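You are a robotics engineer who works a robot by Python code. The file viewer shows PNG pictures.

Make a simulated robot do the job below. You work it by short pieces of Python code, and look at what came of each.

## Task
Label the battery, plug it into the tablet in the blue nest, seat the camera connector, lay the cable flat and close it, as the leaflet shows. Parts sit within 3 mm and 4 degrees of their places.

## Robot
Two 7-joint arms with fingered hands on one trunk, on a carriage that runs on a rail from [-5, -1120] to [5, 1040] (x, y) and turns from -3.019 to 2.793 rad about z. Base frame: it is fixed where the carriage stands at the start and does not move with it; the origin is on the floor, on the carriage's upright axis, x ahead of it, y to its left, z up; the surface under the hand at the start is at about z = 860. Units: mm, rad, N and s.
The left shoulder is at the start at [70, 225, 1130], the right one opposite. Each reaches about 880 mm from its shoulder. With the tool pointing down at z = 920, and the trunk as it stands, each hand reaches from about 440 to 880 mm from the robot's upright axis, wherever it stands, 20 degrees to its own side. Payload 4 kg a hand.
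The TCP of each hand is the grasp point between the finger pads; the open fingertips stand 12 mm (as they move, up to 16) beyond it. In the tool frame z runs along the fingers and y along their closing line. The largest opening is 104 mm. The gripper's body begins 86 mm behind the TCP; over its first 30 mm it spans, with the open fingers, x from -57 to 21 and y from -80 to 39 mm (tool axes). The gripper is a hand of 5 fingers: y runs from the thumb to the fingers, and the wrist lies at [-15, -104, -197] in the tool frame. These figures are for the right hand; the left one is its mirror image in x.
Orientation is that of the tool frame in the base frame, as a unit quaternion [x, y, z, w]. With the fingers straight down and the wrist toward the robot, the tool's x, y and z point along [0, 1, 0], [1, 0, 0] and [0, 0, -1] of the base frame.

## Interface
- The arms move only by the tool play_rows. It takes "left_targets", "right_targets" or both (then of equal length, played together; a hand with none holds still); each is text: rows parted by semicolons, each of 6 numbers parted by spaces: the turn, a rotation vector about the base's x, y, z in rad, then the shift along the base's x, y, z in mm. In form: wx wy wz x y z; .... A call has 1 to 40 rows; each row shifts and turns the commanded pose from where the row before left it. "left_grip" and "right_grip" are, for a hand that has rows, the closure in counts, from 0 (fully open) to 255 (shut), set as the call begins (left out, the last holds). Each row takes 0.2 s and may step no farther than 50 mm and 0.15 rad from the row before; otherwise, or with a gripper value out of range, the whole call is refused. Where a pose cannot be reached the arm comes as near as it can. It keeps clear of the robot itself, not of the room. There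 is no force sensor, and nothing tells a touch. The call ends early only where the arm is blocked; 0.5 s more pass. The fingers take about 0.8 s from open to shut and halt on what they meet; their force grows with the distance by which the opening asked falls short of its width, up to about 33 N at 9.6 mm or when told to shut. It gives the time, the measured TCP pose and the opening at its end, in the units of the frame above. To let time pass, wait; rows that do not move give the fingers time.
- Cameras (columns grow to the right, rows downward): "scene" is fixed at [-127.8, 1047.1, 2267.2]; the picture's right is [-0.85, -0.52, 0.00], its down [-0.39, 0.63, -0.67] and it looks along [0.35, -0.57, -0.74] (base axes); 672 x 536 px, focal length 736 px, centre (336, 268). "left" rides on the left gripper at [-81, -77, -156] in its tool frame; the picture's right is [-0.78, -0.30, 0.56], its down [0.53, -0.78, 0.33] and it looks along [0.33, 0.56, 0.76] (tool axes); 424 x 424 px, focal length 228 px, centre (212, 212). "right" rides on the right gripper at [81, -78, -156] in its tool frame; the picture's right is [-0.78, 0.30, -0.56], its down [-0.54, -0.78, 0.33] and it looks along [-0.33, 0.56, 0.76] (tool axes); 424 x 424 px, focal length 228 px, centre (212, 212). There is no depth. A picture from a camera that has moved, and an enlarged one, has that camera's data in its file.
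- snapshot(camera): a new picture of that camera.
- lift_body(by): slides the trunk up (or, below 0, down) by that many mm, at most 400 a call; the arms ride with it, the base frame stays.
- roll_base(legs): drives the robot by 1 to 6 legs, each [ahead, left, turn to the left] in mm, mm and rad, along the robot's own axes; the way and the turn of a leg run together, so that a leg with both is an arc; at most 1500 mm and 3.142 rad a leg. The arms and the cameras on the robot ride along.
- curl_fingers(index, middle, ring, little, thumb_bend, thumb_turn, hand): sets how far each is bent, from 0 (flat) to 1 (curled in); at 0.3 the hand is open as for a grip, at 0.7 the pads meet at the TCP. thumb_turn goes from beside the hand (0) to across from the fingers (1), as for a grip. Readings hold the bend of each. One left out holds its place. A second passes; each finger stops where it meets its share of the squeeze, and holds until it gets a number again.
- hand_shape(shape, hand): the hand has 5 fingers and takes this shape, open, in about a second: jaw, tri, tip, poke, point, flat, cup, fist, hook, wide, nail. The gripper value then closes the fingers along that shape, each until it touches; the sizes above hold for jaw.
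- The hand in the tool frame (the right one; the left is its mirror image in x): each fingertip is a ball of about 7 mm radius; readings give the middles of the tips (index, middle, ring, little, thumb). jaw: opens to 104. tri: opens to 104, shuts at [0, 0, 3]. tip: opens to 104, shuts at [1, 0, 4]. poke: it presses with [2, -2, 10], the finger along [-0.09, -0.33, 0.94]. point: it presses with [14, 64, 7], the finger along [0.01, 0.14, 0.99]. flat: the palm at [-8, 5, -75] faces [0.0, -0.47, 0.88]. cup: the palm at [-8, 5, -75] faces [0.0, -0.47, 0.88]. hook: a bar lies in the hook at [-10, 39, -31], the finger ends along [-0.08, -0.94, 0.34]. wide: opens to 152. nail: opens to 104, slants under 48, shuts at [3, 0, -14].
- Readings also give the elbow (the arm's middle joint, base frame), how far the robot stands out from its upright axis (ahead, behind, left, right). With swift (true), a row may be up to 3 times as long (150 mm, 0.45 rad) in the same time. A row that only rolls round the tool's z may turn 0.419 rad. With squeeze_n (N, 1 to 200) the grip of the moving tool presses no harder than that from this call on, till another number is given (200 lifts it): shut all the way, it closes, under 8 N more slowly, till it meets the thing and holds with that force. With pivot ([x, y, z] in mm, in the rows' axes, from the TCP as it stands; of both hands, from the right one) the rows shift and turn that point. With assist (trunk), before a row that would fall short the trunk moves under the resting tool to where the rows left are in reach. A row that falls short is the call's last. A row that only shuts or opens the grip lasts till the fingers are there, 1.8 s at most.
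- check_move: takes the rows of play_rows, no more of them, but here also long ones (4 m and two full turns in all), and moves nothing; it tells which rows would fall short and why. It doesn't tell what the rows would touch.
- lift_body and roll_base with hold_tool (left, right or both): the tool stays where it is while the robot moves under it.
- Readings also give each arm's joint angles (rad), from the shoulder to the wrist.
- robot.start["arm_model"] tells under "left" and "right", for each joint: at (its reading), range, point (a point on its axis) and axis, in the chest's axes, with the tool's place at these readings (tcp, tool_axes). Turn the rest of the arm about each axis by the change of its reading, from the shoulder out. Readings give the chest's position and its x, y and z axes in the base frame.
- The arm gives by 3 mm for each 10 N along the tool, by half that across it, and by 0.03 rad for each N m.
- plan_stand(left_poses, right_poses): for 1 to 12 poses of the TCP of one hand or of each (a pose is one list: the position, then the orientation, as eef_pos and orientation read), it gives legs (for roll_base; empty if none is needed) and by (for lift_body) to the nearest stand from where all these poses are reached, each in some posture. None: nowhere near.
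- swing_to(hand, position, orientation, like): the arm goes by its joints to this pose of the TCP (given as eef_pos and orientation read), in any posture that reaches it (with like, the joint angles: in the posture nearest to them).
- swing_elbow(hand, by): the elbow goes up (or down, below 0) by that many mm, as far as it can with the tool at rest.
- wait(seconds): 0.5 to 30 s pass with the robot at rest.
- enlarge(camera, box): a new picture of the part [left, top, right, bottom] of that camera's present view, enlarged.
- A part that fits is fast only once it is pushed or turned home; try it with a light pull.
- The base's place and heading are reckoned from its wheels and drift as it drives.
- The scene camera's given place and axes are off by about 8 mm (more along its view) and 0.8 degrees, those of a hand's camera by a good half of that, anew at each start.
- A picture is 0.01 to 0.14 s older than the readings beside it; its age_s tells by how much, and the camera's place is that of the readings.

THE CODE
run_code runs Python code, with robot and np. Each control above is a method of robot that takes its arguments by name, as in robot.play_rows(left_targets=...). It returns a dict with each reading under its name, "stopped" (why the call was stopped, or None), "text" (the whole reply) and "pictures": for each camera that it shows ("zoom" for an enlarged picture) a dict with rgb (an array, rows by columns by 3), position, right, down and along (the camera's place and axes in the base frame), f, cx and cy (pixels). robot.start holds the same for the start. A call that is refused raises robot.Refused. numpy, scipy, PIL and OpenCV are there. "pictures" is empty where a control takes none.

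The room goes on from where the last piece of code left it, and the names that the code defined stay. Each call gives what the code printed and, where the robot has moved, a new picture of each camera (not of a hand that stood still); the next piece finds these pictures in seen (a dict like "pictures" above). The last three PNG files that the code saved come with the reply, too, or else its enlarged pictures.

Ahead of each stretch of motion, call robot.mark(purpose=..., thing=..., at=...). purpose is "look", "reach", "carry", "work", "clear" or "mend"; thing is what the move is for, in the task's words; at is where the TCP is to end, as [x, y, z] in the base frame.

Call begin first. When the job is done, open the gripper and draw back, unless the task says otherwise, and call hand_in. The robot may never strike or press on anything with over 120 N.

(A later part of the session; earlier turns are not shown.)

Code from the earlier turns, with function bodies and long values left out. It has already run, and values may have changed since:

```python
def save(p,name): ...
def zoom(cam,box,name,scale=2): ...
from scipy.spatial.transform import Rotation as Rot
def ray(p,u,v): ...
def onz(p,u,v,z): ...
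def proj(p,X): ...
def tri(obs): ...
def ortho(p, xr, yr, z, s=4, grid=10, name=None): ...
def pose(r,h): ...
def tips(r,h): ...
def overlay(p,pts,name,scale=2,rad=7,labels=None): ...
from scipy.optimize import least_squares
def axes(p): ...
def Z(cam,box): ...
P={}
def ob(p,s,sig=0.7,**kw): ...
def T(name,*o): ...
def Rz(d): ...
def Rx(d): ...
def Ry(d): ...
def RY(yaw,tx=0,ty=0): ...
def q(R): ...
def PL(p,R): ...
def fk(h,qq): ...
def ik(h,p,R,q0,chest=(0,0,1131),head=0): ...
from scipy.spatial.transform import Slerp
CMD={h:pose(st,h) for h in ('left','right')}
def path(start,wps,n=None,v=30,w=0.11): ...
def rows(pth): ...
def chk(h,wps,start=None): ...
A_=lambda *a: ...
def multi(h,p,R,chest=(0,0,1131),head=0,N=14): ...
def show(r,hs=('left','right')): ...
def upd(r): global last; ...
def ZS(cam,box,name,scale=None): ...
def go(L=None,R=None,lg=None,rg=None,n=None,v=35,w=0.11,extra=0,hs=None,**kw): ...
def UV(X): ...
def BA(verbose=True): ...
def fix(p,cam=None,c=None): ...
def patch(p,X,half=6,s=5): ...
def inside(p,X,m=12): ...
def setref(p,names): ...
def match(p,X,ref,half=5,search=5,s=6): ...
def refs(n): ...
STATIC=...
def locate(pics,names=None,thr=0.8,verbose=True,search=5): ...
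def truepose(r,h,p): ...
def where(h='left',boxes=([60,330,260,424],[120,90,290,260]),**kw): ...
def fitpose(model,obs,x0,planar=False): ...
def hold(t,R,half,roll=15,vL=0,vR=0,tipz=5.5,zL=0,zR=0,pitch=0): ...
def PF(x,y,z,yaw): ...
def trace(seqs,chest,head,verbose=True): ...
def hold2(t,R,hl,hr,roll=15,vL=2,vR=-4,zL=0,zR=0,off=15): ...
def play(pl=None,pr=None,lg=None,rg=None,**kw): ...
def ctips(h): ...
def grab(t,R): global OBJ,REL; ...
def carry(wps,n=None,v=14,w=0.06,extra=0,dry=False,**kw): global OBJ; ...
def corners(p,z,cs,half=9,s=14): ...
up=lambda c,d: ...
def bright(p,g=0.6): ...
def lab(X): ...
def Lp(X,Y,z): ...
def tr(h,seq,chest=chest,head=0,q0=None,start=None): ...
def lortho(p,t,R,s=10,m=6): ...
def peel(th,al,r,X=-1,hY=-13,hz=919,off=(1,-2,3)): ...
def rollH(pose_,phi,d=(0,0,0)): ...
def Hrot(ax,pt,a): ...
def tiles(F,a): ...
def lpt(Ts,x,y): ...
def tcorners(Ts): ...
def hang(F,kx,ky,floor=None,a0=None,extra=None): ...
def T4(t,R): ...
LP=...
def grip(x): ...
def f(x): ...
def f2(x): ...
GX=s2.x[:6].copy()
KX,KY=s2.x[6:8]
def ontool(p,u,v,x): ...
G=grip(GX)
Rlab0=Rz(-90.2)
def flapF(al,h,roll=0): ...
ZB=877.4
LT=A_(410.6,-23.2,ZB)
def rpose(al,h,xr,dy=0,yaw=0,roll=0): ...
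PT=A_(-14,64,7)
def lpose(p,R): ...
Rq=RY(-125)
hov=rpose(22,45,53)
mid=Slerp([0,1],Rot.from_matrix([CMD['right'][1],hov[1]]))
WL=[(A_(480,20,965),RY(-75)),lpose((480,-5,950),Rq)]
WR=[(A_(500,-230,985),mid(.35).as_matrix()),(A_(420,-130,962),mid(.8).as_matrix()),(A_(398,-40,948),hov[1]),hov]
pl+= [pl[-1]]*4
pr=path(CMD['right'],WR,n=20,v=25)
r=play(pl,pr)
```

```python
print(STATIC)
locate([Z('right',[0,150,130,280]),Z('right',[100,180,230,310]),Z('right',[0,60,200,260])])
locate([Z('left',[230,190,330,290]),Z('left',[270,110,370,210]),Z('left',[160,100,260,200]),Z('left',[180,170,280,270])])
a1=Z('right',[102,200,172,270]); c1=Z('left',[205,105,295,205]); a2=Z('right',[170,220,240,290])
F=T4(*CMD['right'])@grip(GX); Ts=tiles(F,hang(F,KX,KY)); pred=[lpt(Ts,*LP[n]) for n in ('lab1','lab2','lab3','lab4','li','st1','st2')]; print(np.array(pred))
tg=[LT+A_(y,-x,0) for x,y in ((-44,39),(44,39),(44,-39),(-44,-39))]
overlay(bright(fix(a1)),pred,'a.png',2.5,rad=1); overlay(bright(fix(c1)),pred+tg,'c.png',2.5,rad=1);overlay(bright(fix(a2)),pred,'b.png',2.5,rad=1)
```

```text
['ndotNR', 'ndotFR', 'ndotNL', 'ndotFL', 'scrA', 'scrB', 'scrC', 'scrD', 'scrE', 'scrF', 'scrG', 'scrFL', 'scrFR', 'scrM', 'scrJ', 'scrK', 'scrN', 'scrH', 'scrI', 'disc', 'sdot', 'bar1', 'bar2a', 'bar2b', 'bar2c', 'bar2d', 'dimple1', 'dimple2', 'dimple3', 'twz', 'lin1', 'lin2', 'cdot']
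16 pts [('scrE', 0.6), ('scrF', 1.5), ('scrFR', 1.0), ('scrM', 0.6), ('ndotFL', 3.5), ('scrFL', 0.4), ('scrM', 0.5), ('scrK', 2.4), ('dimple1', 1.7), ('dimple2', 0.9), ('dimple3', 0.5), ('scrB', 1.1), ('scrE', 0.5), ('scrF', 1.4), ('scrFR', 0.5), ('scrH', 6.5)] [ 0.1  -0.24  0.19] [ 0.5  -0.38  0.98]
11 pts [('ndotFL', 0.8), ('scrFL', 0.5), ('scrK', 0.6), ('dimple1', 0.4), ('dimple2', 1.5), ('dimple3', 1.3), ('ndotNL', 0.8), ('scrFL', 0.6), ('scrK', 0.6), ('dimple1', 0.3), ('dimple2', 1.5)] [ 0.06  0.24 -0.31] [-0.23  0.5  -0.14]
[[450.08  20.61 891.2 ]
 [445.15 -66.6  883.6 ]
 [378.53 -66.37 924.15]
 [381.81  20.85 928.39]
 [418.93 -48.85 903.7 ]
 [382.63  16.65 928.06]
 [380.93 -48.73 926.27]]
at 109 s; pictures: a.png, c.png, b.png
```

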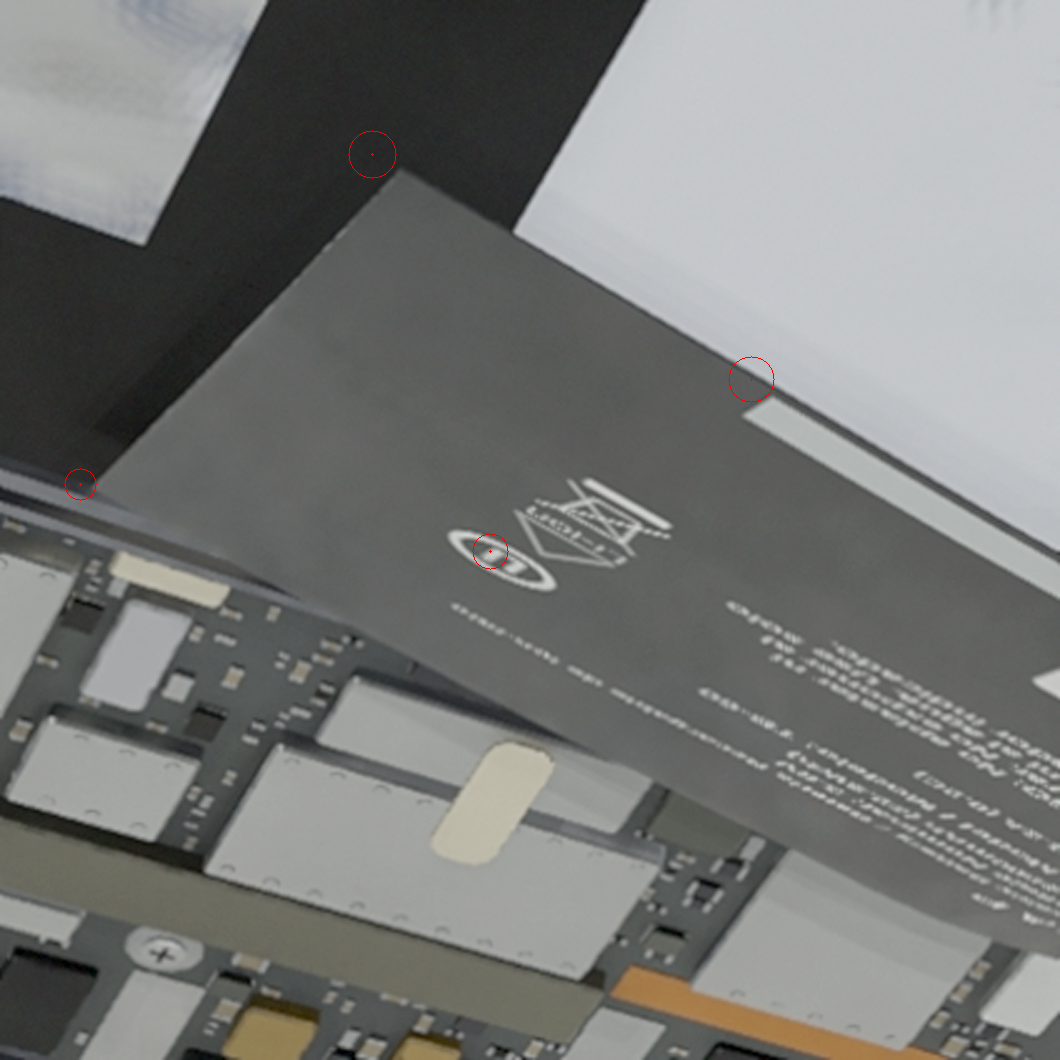

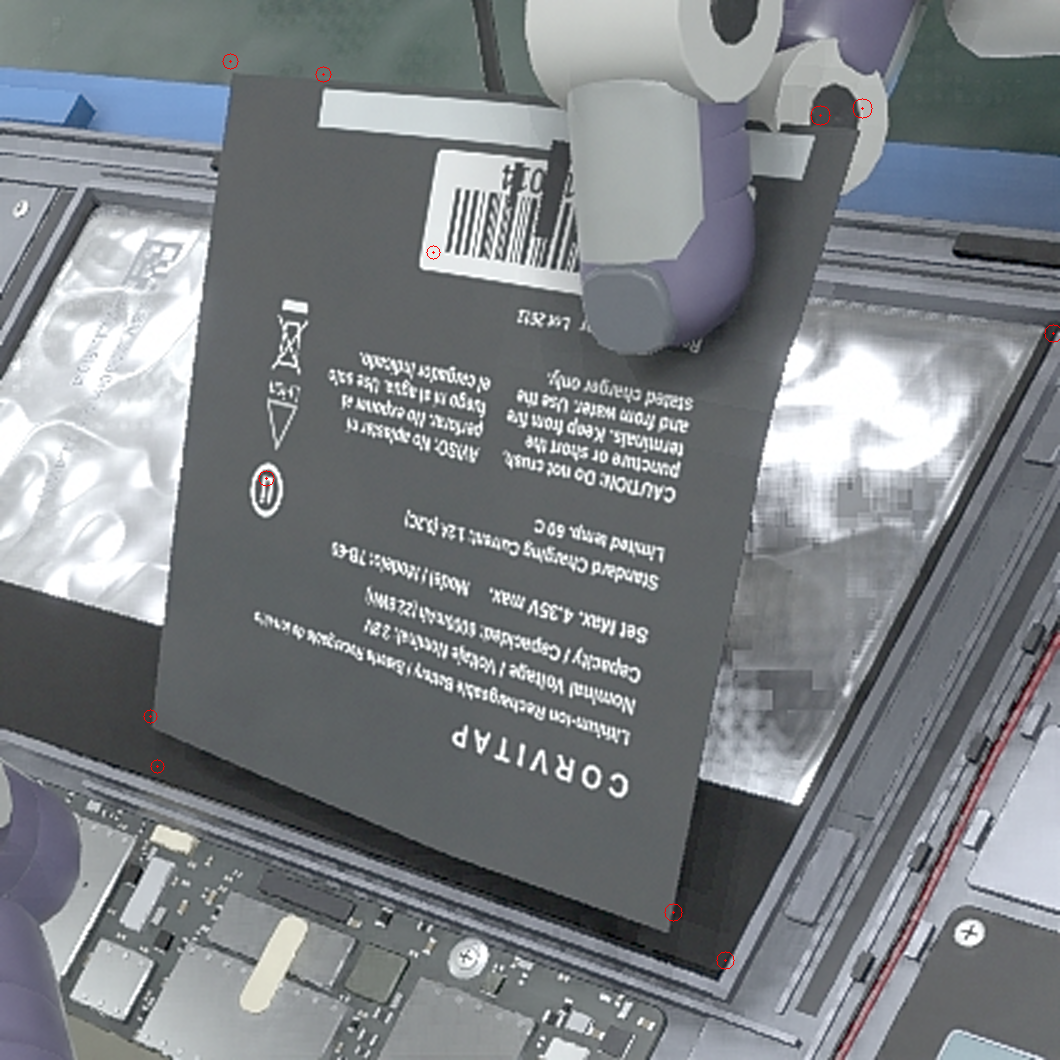

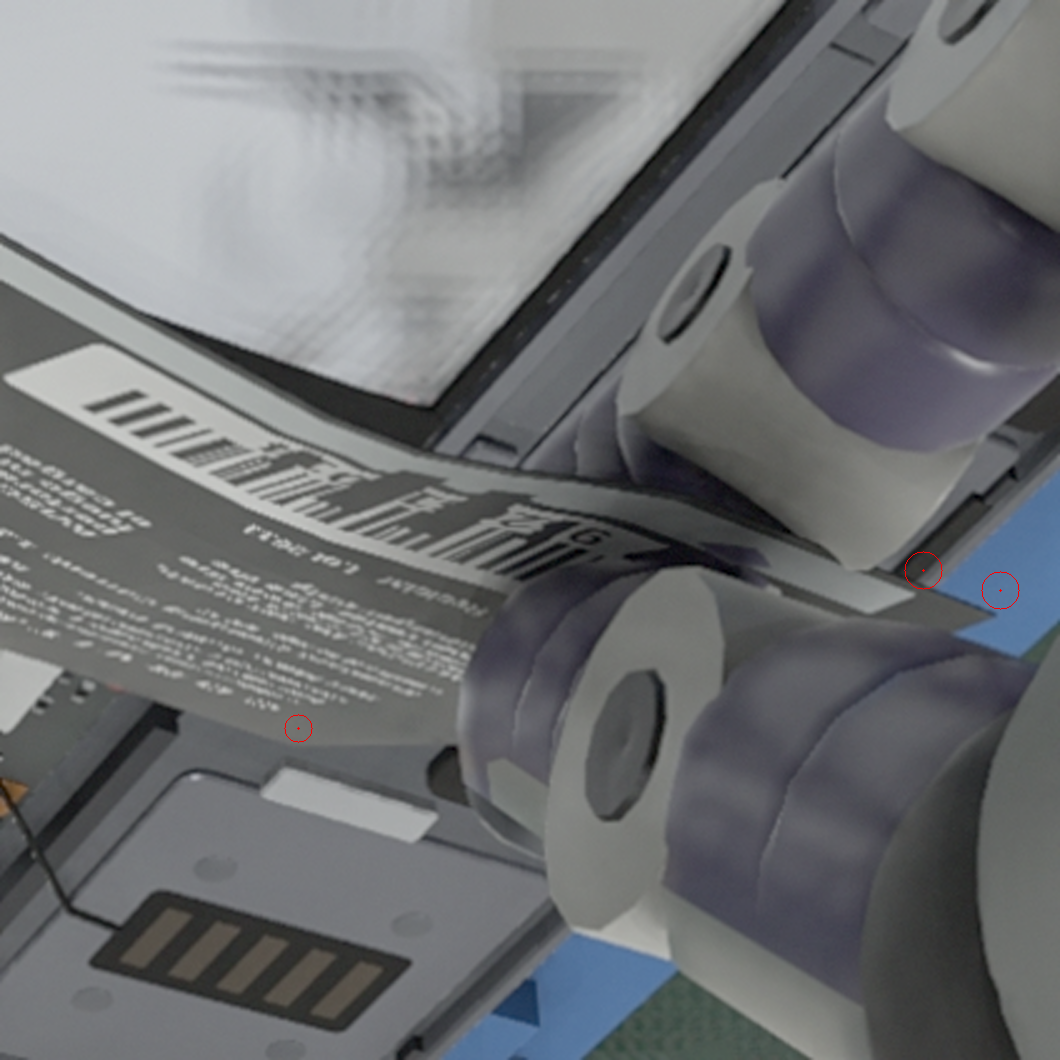

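```python
m={'lab1':T('lab1',(a2,2.5,294,745),(c1,2.5,668,933)),'lab2':T('lab2',(a1,2.5,91,487),(c1,2.5,153,729)),'lab3':T('lab3',(a1,2.5,401,167),(c1,2.5,232,73)),
'lab4':T('lab4',(a2,2.5,1000,613),(c1,2.5,859,128)),'li':T('li',(a1,2.5,501,560),(c1,2.5,267,489)),'st1':T('st1',(a2,2.5,917,593),(c1,2.5,812,137)),'st2':T('st2',(a1,2.5,772,396),(c1,2.5,322,88))}
print(np.array([m[n]-p for n,p in zip(('lab1','lab2','lab3','lab4','li','st1','st2'),pred)]))
print(T('cellFL',(a2,2.5,430,406),(c1,2.5,797,804)), onz(fix(c1),717/2.5,978/2.5,ZB))
a=ZS('scene',[140,258,240,338],'a.png'); b=ZS('scene',[250,150,335,218],'b.png')
```

```text
lab1 [452.17  21.29 891.08] [0.19 0.19]
lab2 [446.37 -65.96 882.51] [0.12 0.12]
lab3 [379.56 -65.28 923.5 ] [0.39 0.39]
lab4 [383.62  21.83 928.32] [0.36 0.36]
li [420.   -48.06 903.2 ] [0.19 0.19]
st1 [384.65  17.28 927.93] [0.41 0.41]
st2 [382.21 -47.69 925.89] [0.45 0.45]
[[ 2.09  0.67 -0.12]
 [ 1.22  0.64 -1.09]
 [ 1.03  1.08 -0.64]
 [ 1.81  0.98 -0.08]
 [ 1.07  0.78 -0.5 ]
 [ 2.02  0.63 -0.12]
 [ 1.28  1.04 -0.38]]
cellFL [430.63  20.03 877.69] [0.17 0.17]
[430.63  20.03 877.69] [451.73  20.91 877.4 ]
at 109 s; pictures: a.png, b.png
```

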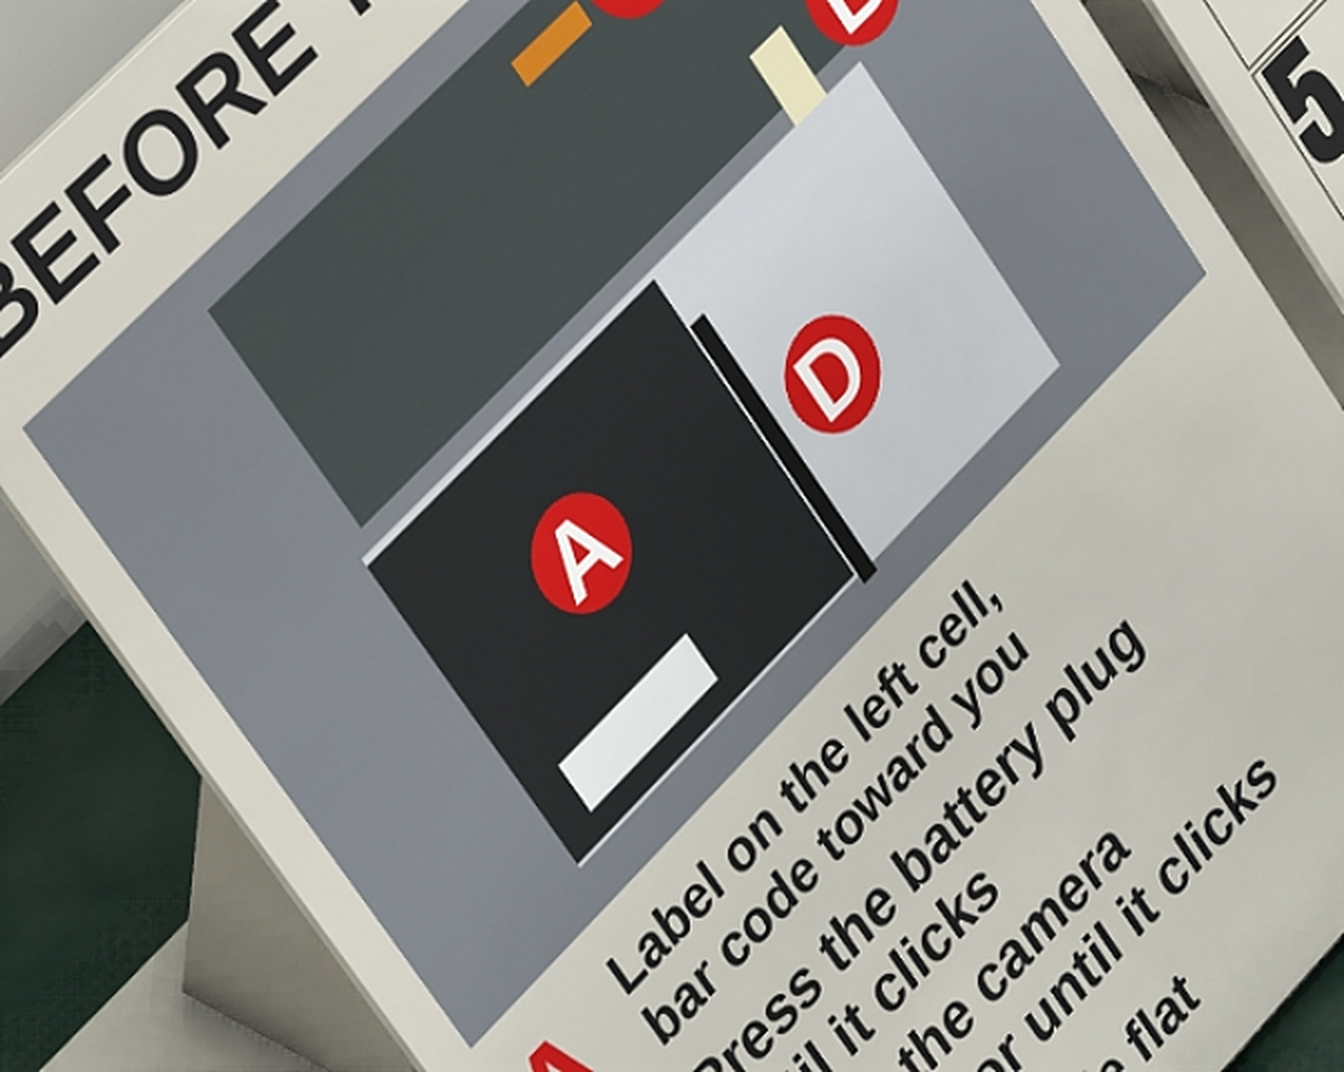

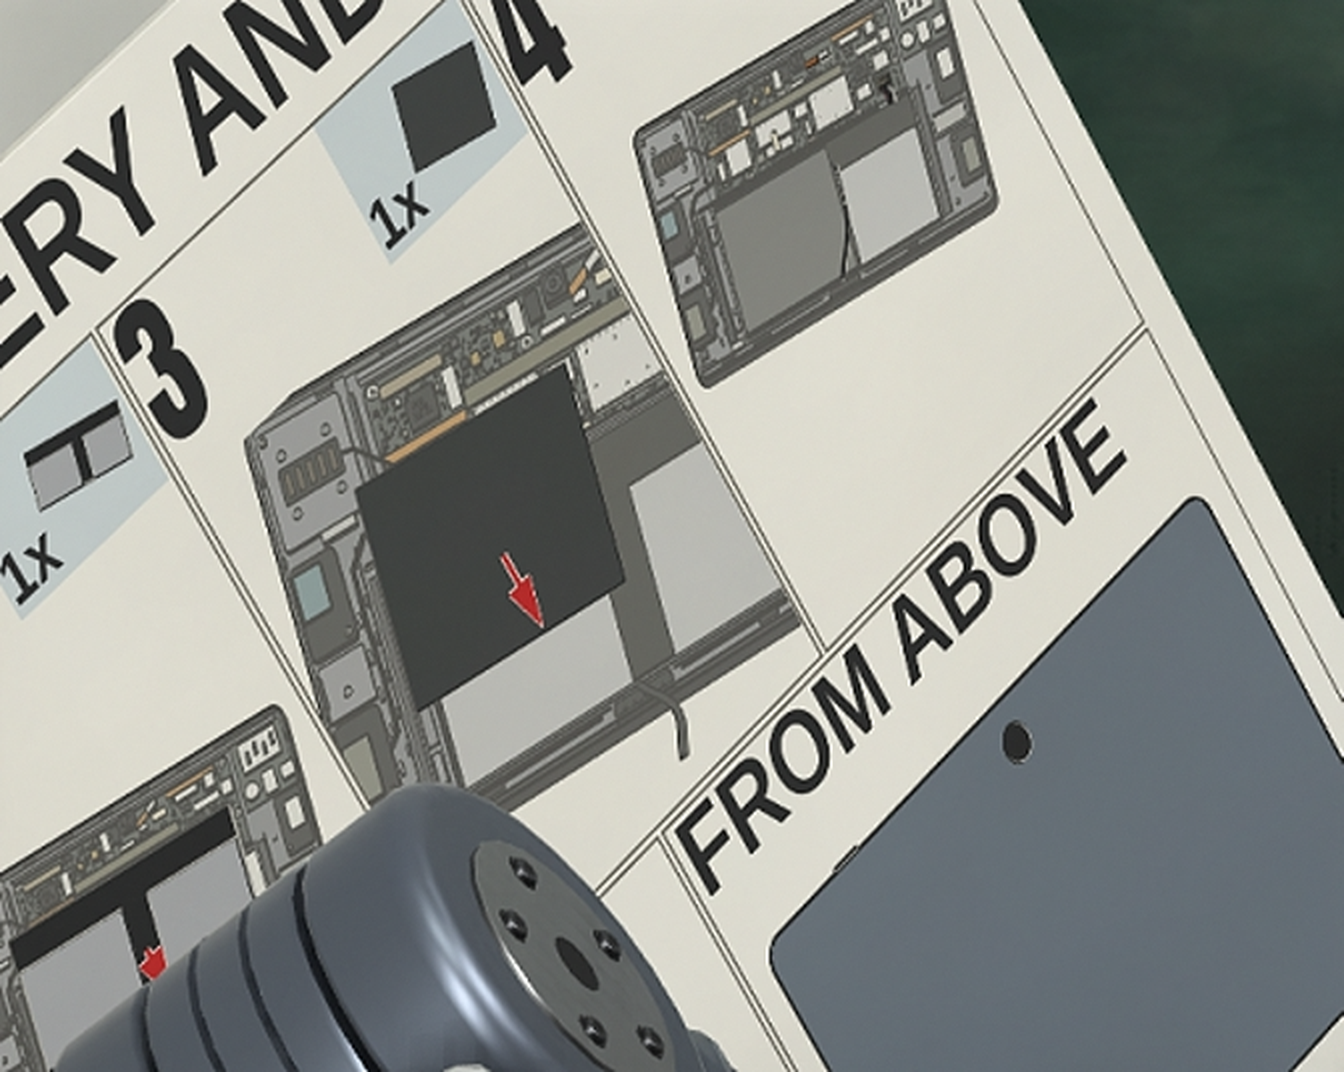

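```python
def f3(x):
    F=T4(*CMD['right'])@grip(x); Ts=tiles(F,hang(F,x[6],x[7]))
    return np.concatenate([lpt(Ts,*LP[n])-v for n,v in m.items()]+[[(x[6]-KX)/300,(x[7]-KY)/500]])
s3=least_squares(f3,np.r_[GX,KX,KY],x_scale=[1,1,1,1,1,1,30,30],jac=lambda x:np.array([(f3(x+d)-f3(x-d))/(2*d.max()) for d in np.diag([.1]*6+[5,5])]).T); print(s3.x,s3.fun.round(1))
GX=s3.x[:6].copy(); KX,KY=s3.x[6:8]; G=grip(GX); LT=A_(410.5,-23.1,ZB)
def flapF(al,h,roll=0):
    R=Rlab0@Ry(roll)@Rx(-al); return T4(A_(0,0,h)-R@A_(GX[0],GX[1],GX[2]),R)
def lay(al,h,roll=0,verbose=True,dx=0,dy=0):
    """pose at which the resting far edge lies on its place"""
    F=flapF(al,h,roll); Ts=tiles(F,hang(F,KX,KY,floor=0)); l,r_=lpt(Ts,-44,39),lpt(Ts,44,39); mid=(l+r_)/2
    Hd=T4(A_(LT[0]+39-mid[0]+dx,LT[1]-mid[1]+dy,ZB),np.eye(3))@F@np.linalg.inv(G)
    if verbose: print(al,h,(l-mid).round(1),(r_-mid).round(1),'z',round(l[2],1),round(r_[2],1),Hd[:3,3])
    return Hd[:3,3],Hd[:3,:3]
seq=[lay(22,38),lay(22,32),lay(23,27),lay(33,22),lay(44,18)]
```

```text
[ -31.05  -24.78   -0.98    3.59    0.11  -10.89  562.67 1059.74] [-0.2 -0.1  0.  -0.2  0.1  0.2  0.1 -0.1 -0.   0.2 -0.1  0.   0.2 -0.  -0.1 -0.1  0.3  0.   0.  -0.1 -0.1 -0.1 -0.1]
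22 38 [ 2.3 43.6  3.6] [ -2.3 -43.6  -3.6] z 7.1 -0.0 [391.98   8.65 914.81]
22 32 [ 1.2 43.9  1.9] [ -1.2 -43.9  -1.9] z 3.7 -0.1 [389.33   8.9  908.81]
23 27 [ 0.4 44.   0.6] [ -0.4 -44.   -0.6] z 1.0 -0.2 [387.39   9.   903.88]
33 22 [ 0.2 44.   0.1] [ -0.2 -44.   -0.1] z -0.1 -0.2 [385.61   9.02 899.64]
44 18 [ 0.2 44.   0. ] [ -0.2 -44.   -0. ] z -0.1 -0.2 [385.44   9.02 896.46]
at 109 s; pictures: none, as the robot has not moved
```

```python
PT=A_(-14.1,62.1,7.5)
seq=[lay(22,39,dx=2.3,verbose=False),lay(22,32,dx=1.2,verbose=False),lay(23,27,dx=.4,verbose=False),lay(33,22,dx=.2,verbose=False),lay(44,18,dx=.2,verbose=False)]
pr=path(CMD['right'],seq,n=12,v=6,w=0.08); pl=path(CMD['left'],[lpose((455,-16,925),Rq),lpose((438,-23,897),Rq)],n=12)
ck=robot.check_move(left_targets=rows(pl),right_targets=rows(pr))['text']; print(ck)
if ck.startswith('every'):
    r=play(pl,pr)
    locate([Z('right',[0,150,130,280]),Z('right',[100,180,230,310]),Z('right',[0,60,200,260])])
    a=Z('right',[70,170,280,380]); c=Z('left',[140,100,320,280])
    locate([Z('left',[220,200,340,320]),Z('left',[270,110,390,230]),c])
    tg=[LT+A_(y,-x,0) for x,y in ((-44,39),(44,39),(44,-39),(-44,-39))]
    overlay(bright(fix(a)),tg,'a.png',2.5,rad=1); overlay(bright(fix(c)),tg,'c.png',2.5,rad=1)
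```

```text
every row is in reach
left fingertips at the last pose, as now bent (base frame): [[438.0, -23.0, 904.0], [497.0, 20.0, 961.0], [511.0, 14.0, 967.0], [521.0, 7.0, 971.0], [453.0, 5.0, 930.0]]
right fingertips at the last pose, as now bent (base frame): [[387.0, 8.0, 892.0], [349.0, 17.0, 943.0], [348.0, 33.0, 952.0], [347.0, 44.0, 957.0], [393.0, 8.0, 899.0]]
t 112.3 stopped None
left [485.4  19.4 902.9] err [ 0.23 -0.38 -1.6 ] [ 0.03  0.11 -0.17] gap 96.0 q [1.126, 0.412, -1.45, 1.36, 1.826, -1.253, -1.386] elbow [359.7, 342.2, 1152.6]
   tips [[-14.1, 62.1, 0.8], [10.5, -6.6, -56.3], [24.7, -9.9, -62.6], [37.1, -9.2, -66.9], [-16.8, 31.0, -26.1]] [0.29, 1.0, 1.0, 1.0, 1.0, 0.87]
right [385.5   9.6 898.1] err [-0.14  0.58  1.64] [0.02 0.18 0.04] gap 0.0 q [1.307, 0.281, -1.894, 2.009, 1.03, -1.244, -1.143] elbow [390.0, -298.6, 1197.5]
   tips [[1.1, 2.6, 4.2], [-9.5, -2.3, -58.4], [-25.1, -3.8, -66.3], [-37.0, -4.7, -69.8], [-0.4, -7.6, 3.1]] [0.7, 1.0, 1.0, 1.0, 0.7, 1.0]
0 pts [] [0. 0. 0.] [0. 0. 0.]
10 pts [('scrK', 0.7), ('dimple2', 0.1), ('dimple3', 1.0), ('ndotNL', 2.6), ('scrB', 1.2), ('scrC', 1.0), ('scrF', 0.3), ('scrFL', 0.6), ('dimple2', 0.3), ('dimple3', 4.8)] [ 0.3   0.33 -0.23] [-0.31 -0.   -0.18]
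at 112 s; pictures: scene, right, left, a.png, c.png
```

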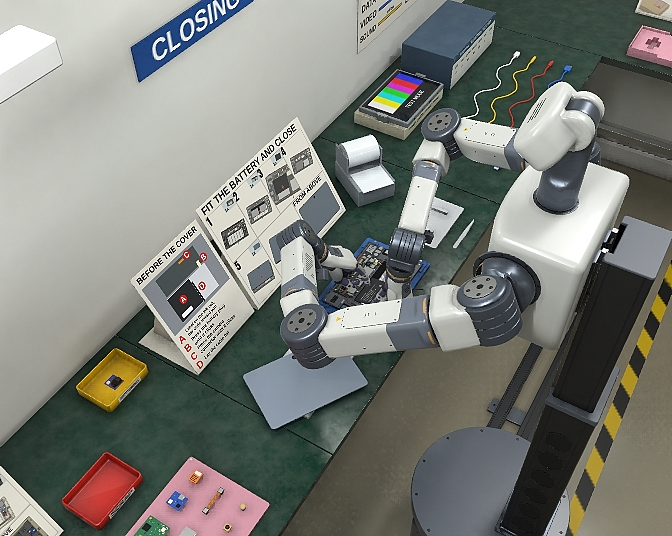

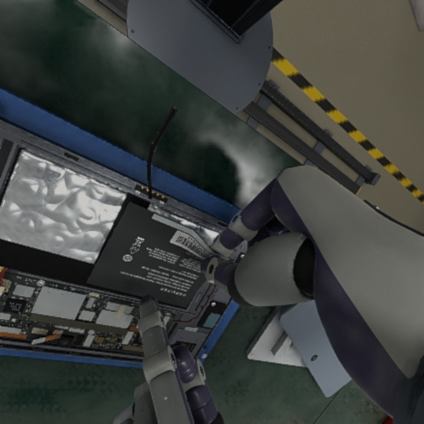

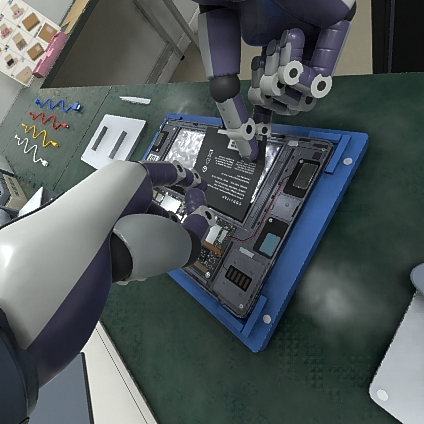

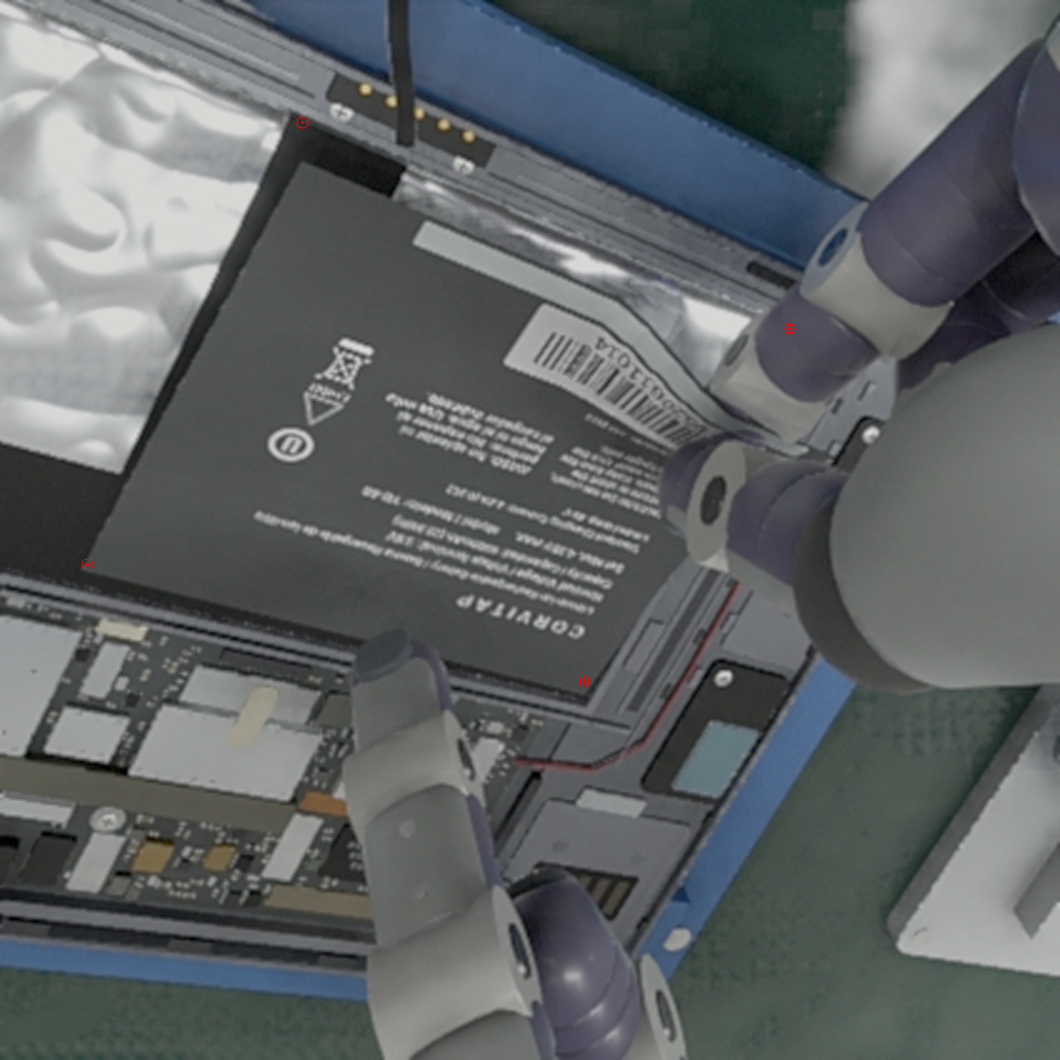

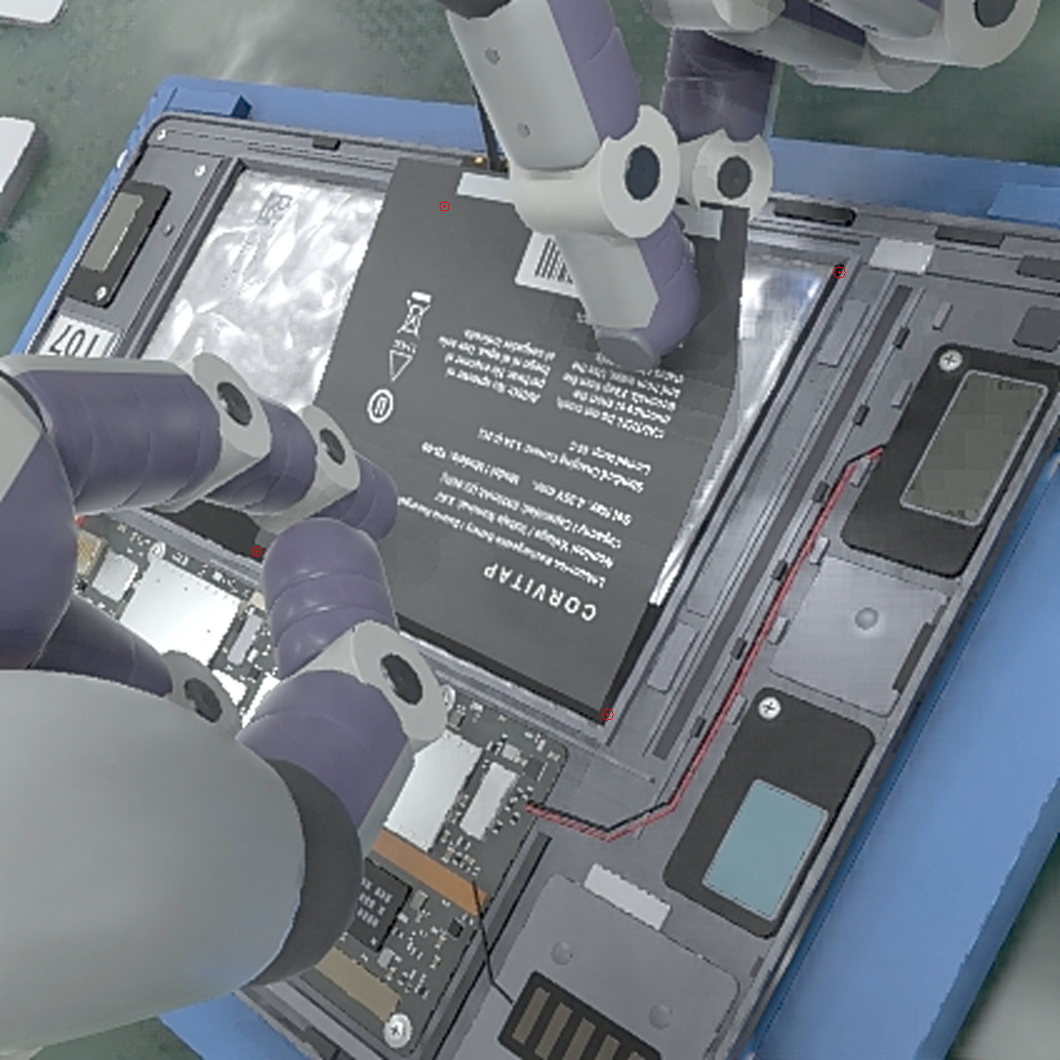

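```python
a1=Z('right',[65,240,135,310]); a2=Z('right',[150,270,220,340]); c1=Z('left',[210,185,280,255])
pts=[P[k] for k in ('scrK','scrM','scrE','scrF','scrFL','dimple1','dimple2')]
overlay(bright(fix(a1),.5),tg+pts,'a.png',2.5,rad=1); overlay(bright(fix(a2),.5),tg+pts,'b.png',2.5,rad=1); overlay(bright(fix(c1)),tg+pts,'c.png',2.5,rad=1)
```

```text
at 112 s; pictures: a.png, b.png, c.png
```

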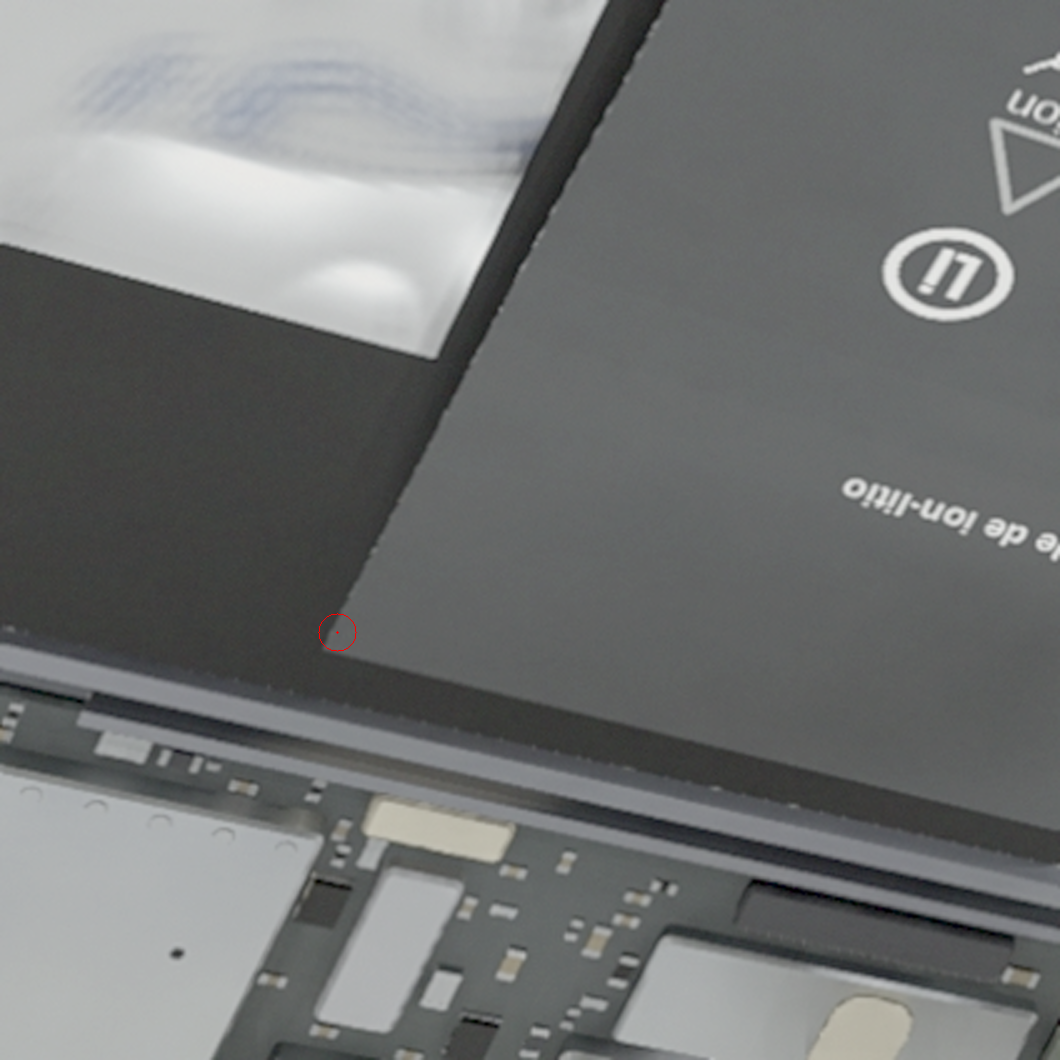

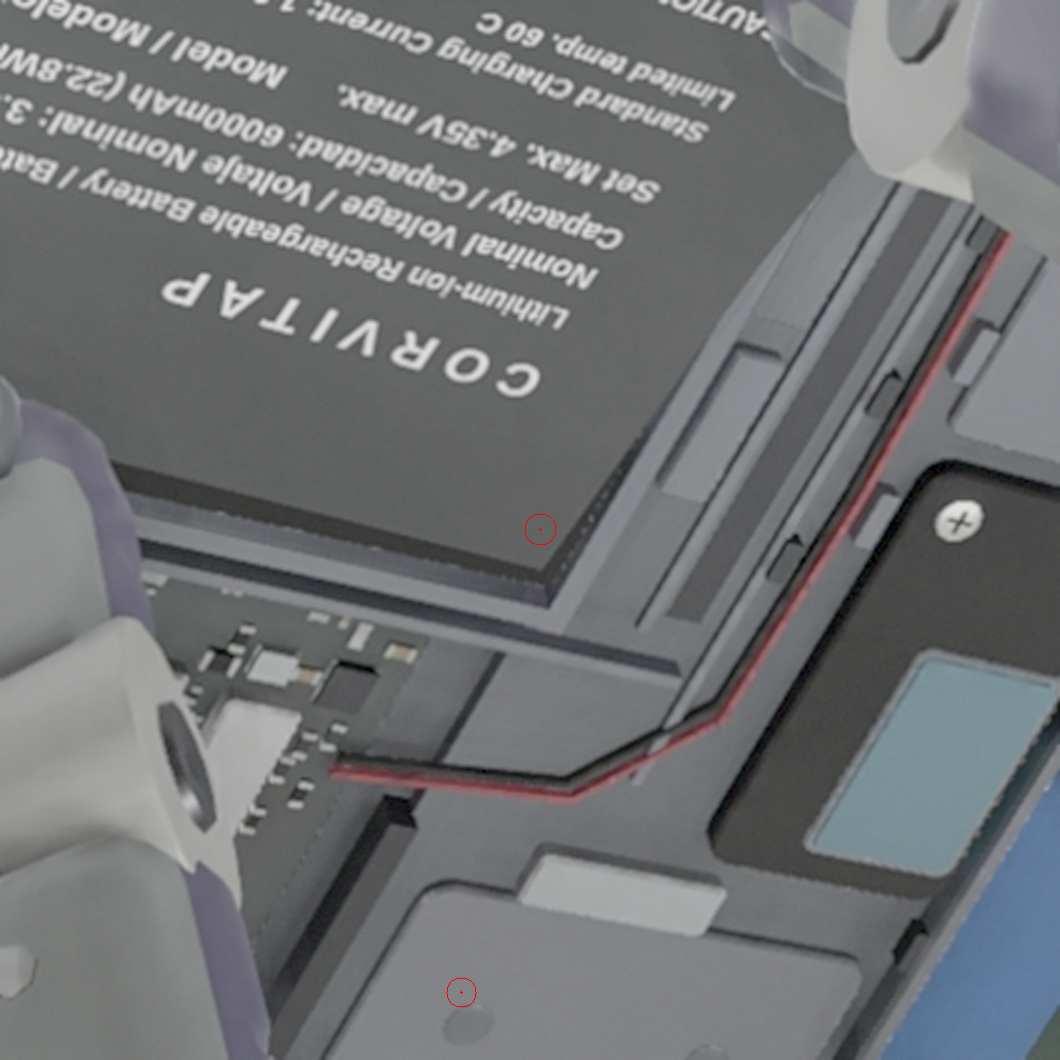

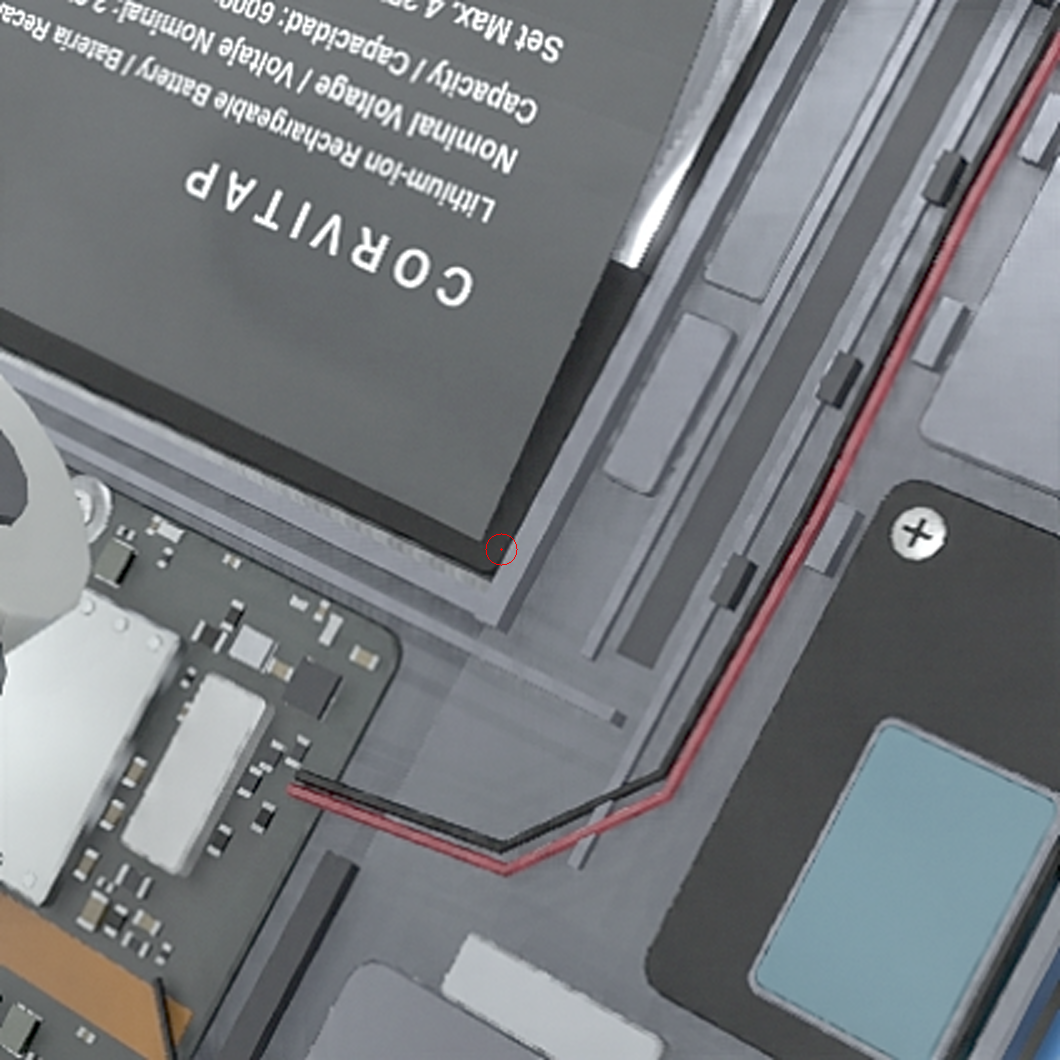

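```python
robot.mark(purpose='work',thing='label',at=[float(v) for v in lpose((437,-23,874),Rq)[0]])
r=go(L=[lpose((437,-23,882),Rq),lpose((437,-23,874),Rq)+(4,)],n=5)
a=Z('right',[70,170,280,380]); c=Z('left',[160,120,300,260])
overlay(bright(fix(a)),[],'a.png',2.5,rad=1); overlay(bright(fix(c)),[],'c.png',2.5,rad=1)
```

```text
rows 5
t 113.8 stopped None
left [483.7  19.3 883.2] err [-0.47 -0.48  1.7 ] [-0.48  0.39 -0.17] gap 0.1 q [1.091, 0.398, -1.449, 1.321, 1.817, -1.241, -1.426] elbow [357.0, 339.3, 1142.4]
   tips [[-13.8, 63.5, 0.0], [10.5, -6.6, -56.3], [24.7, -9.9, -62.6], [37.1, -9.2, -66.9], [-16.8, 31.0, -26.1]] [0.28, 1.0, 1.0, 1.0, 1.0, 0.87]
at 114 s; pictures: scene, left, a.png, c.png
```

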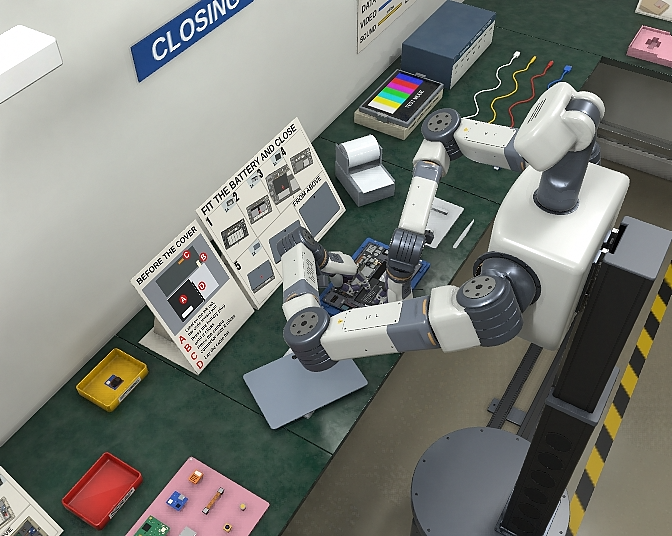

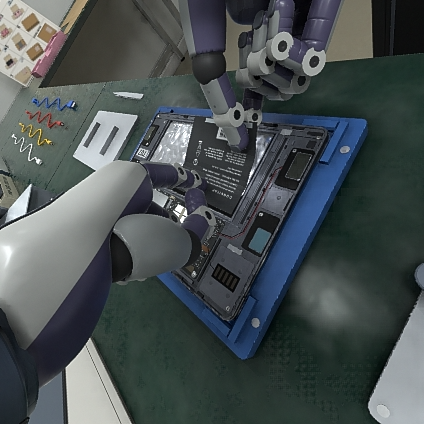

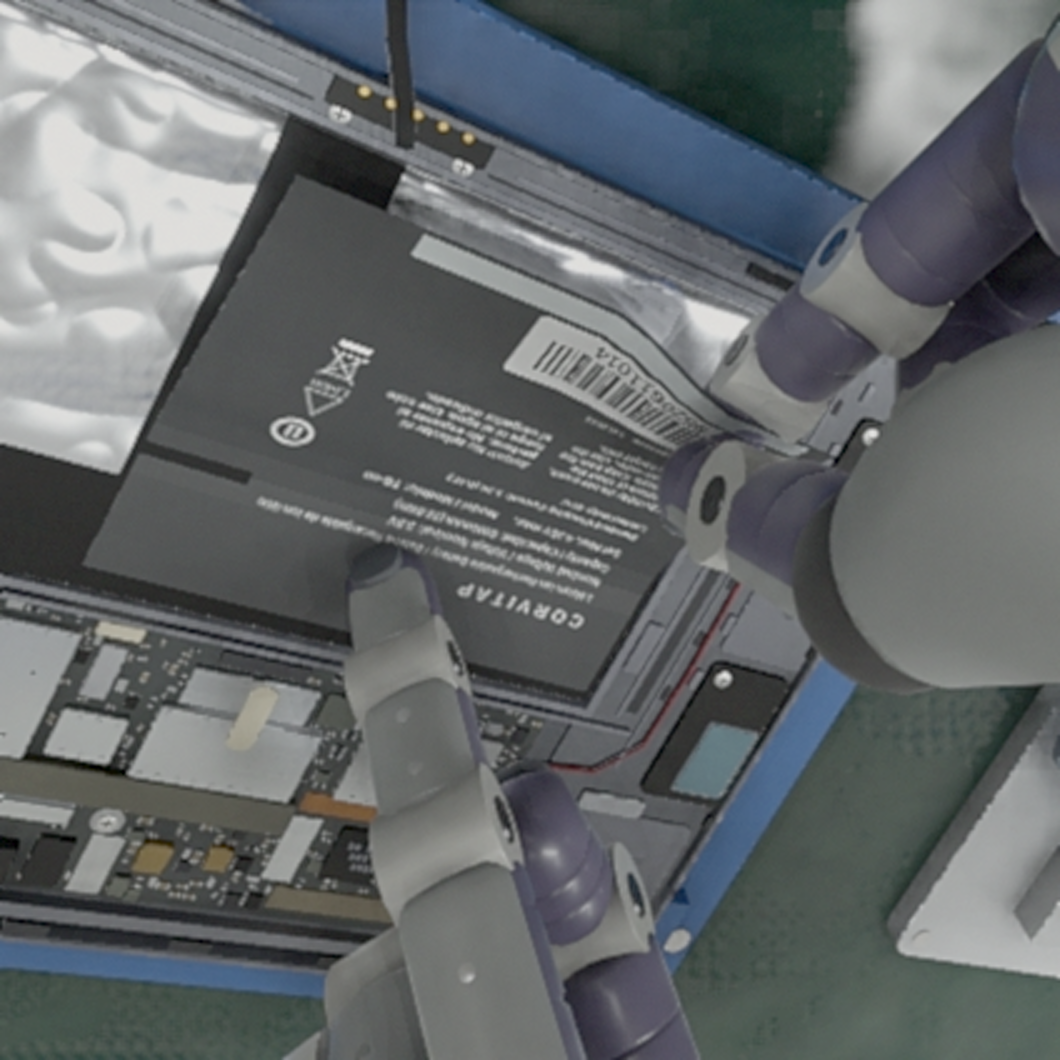

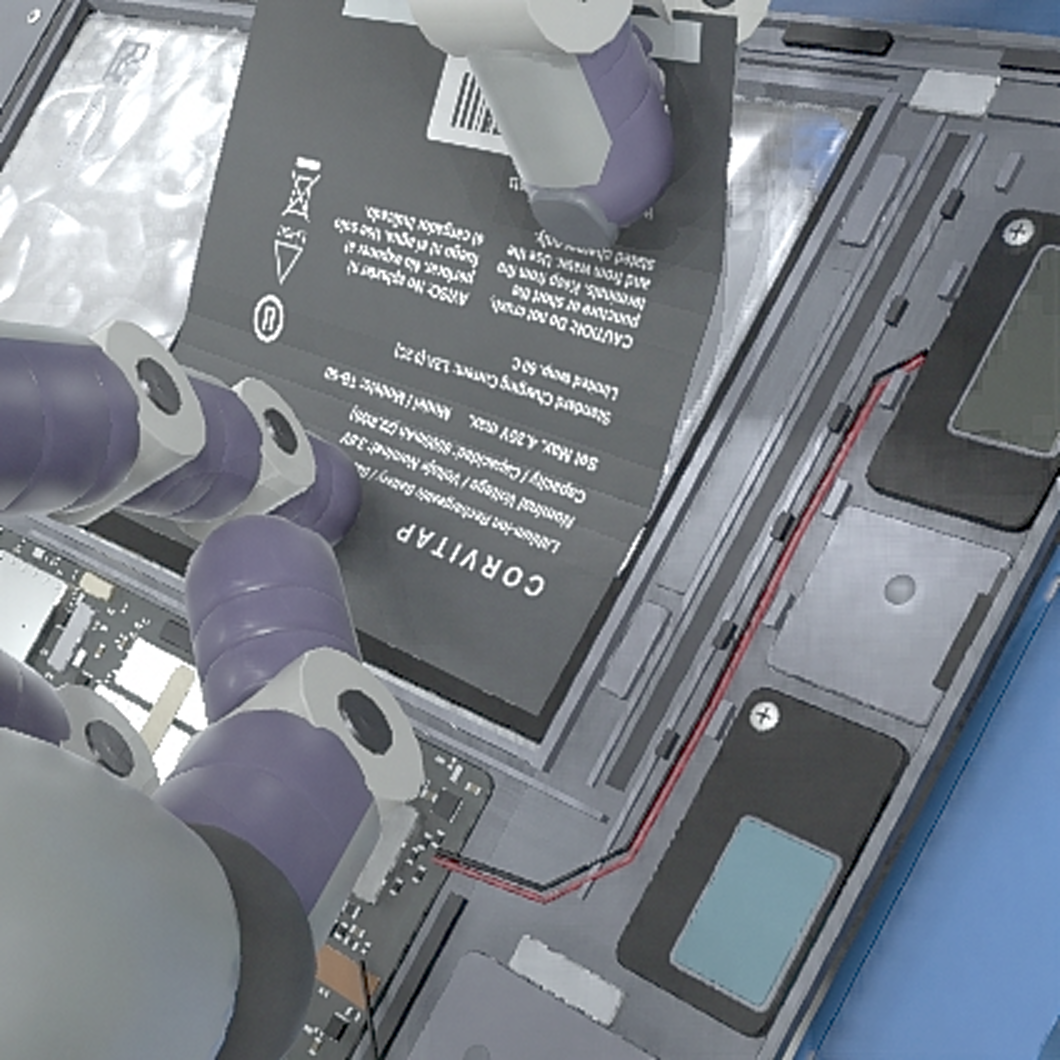

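```python
p0,R0_=CMD['right']
robot.mark(purpose='clear',thing='label',at=[float(v) for v in p0+A_(-32,0,28)])
pr=[CMD['right']]+path(CMD['right'],[(p0+A_(-12,0,13),R0_),(p0+A_(-32,0,28),R0_)],n=5)
r=play(None,pr,rg=226)
a=Z('right',[40,170,250,380]); c=Z('left',[160,110,300,250])
overlay(bright(fix(a)),[],'a.png',2.5,rad=1); overlay(bright(fix(c)),[],'c.png',2.5,rad=1)
```

```text
t 116.1 stopped None
right [353.4   9.6 925.3] err [-0.24  0.58  0.84] [ 0.02 -0.06  0.21] gap 13.7 q [1.33, 0.271, -1.871, 2.128, 1.035, -1.321, -1.04] elbow [392.5, -296.8, 1204.7]
   tips [[1.4, 13.5, 3.5], [-7.9, -3.1, -47.8], [-24.5, -6.8, -56.2], [-35.6, -8.2, -62.2], [0.7, -13.9, 2.4]] [0.65, 0.93, 0.95, 0.96, 0.64, 1.0]
at 116 s; pictures: scene, right, left, a.png, c.png
```

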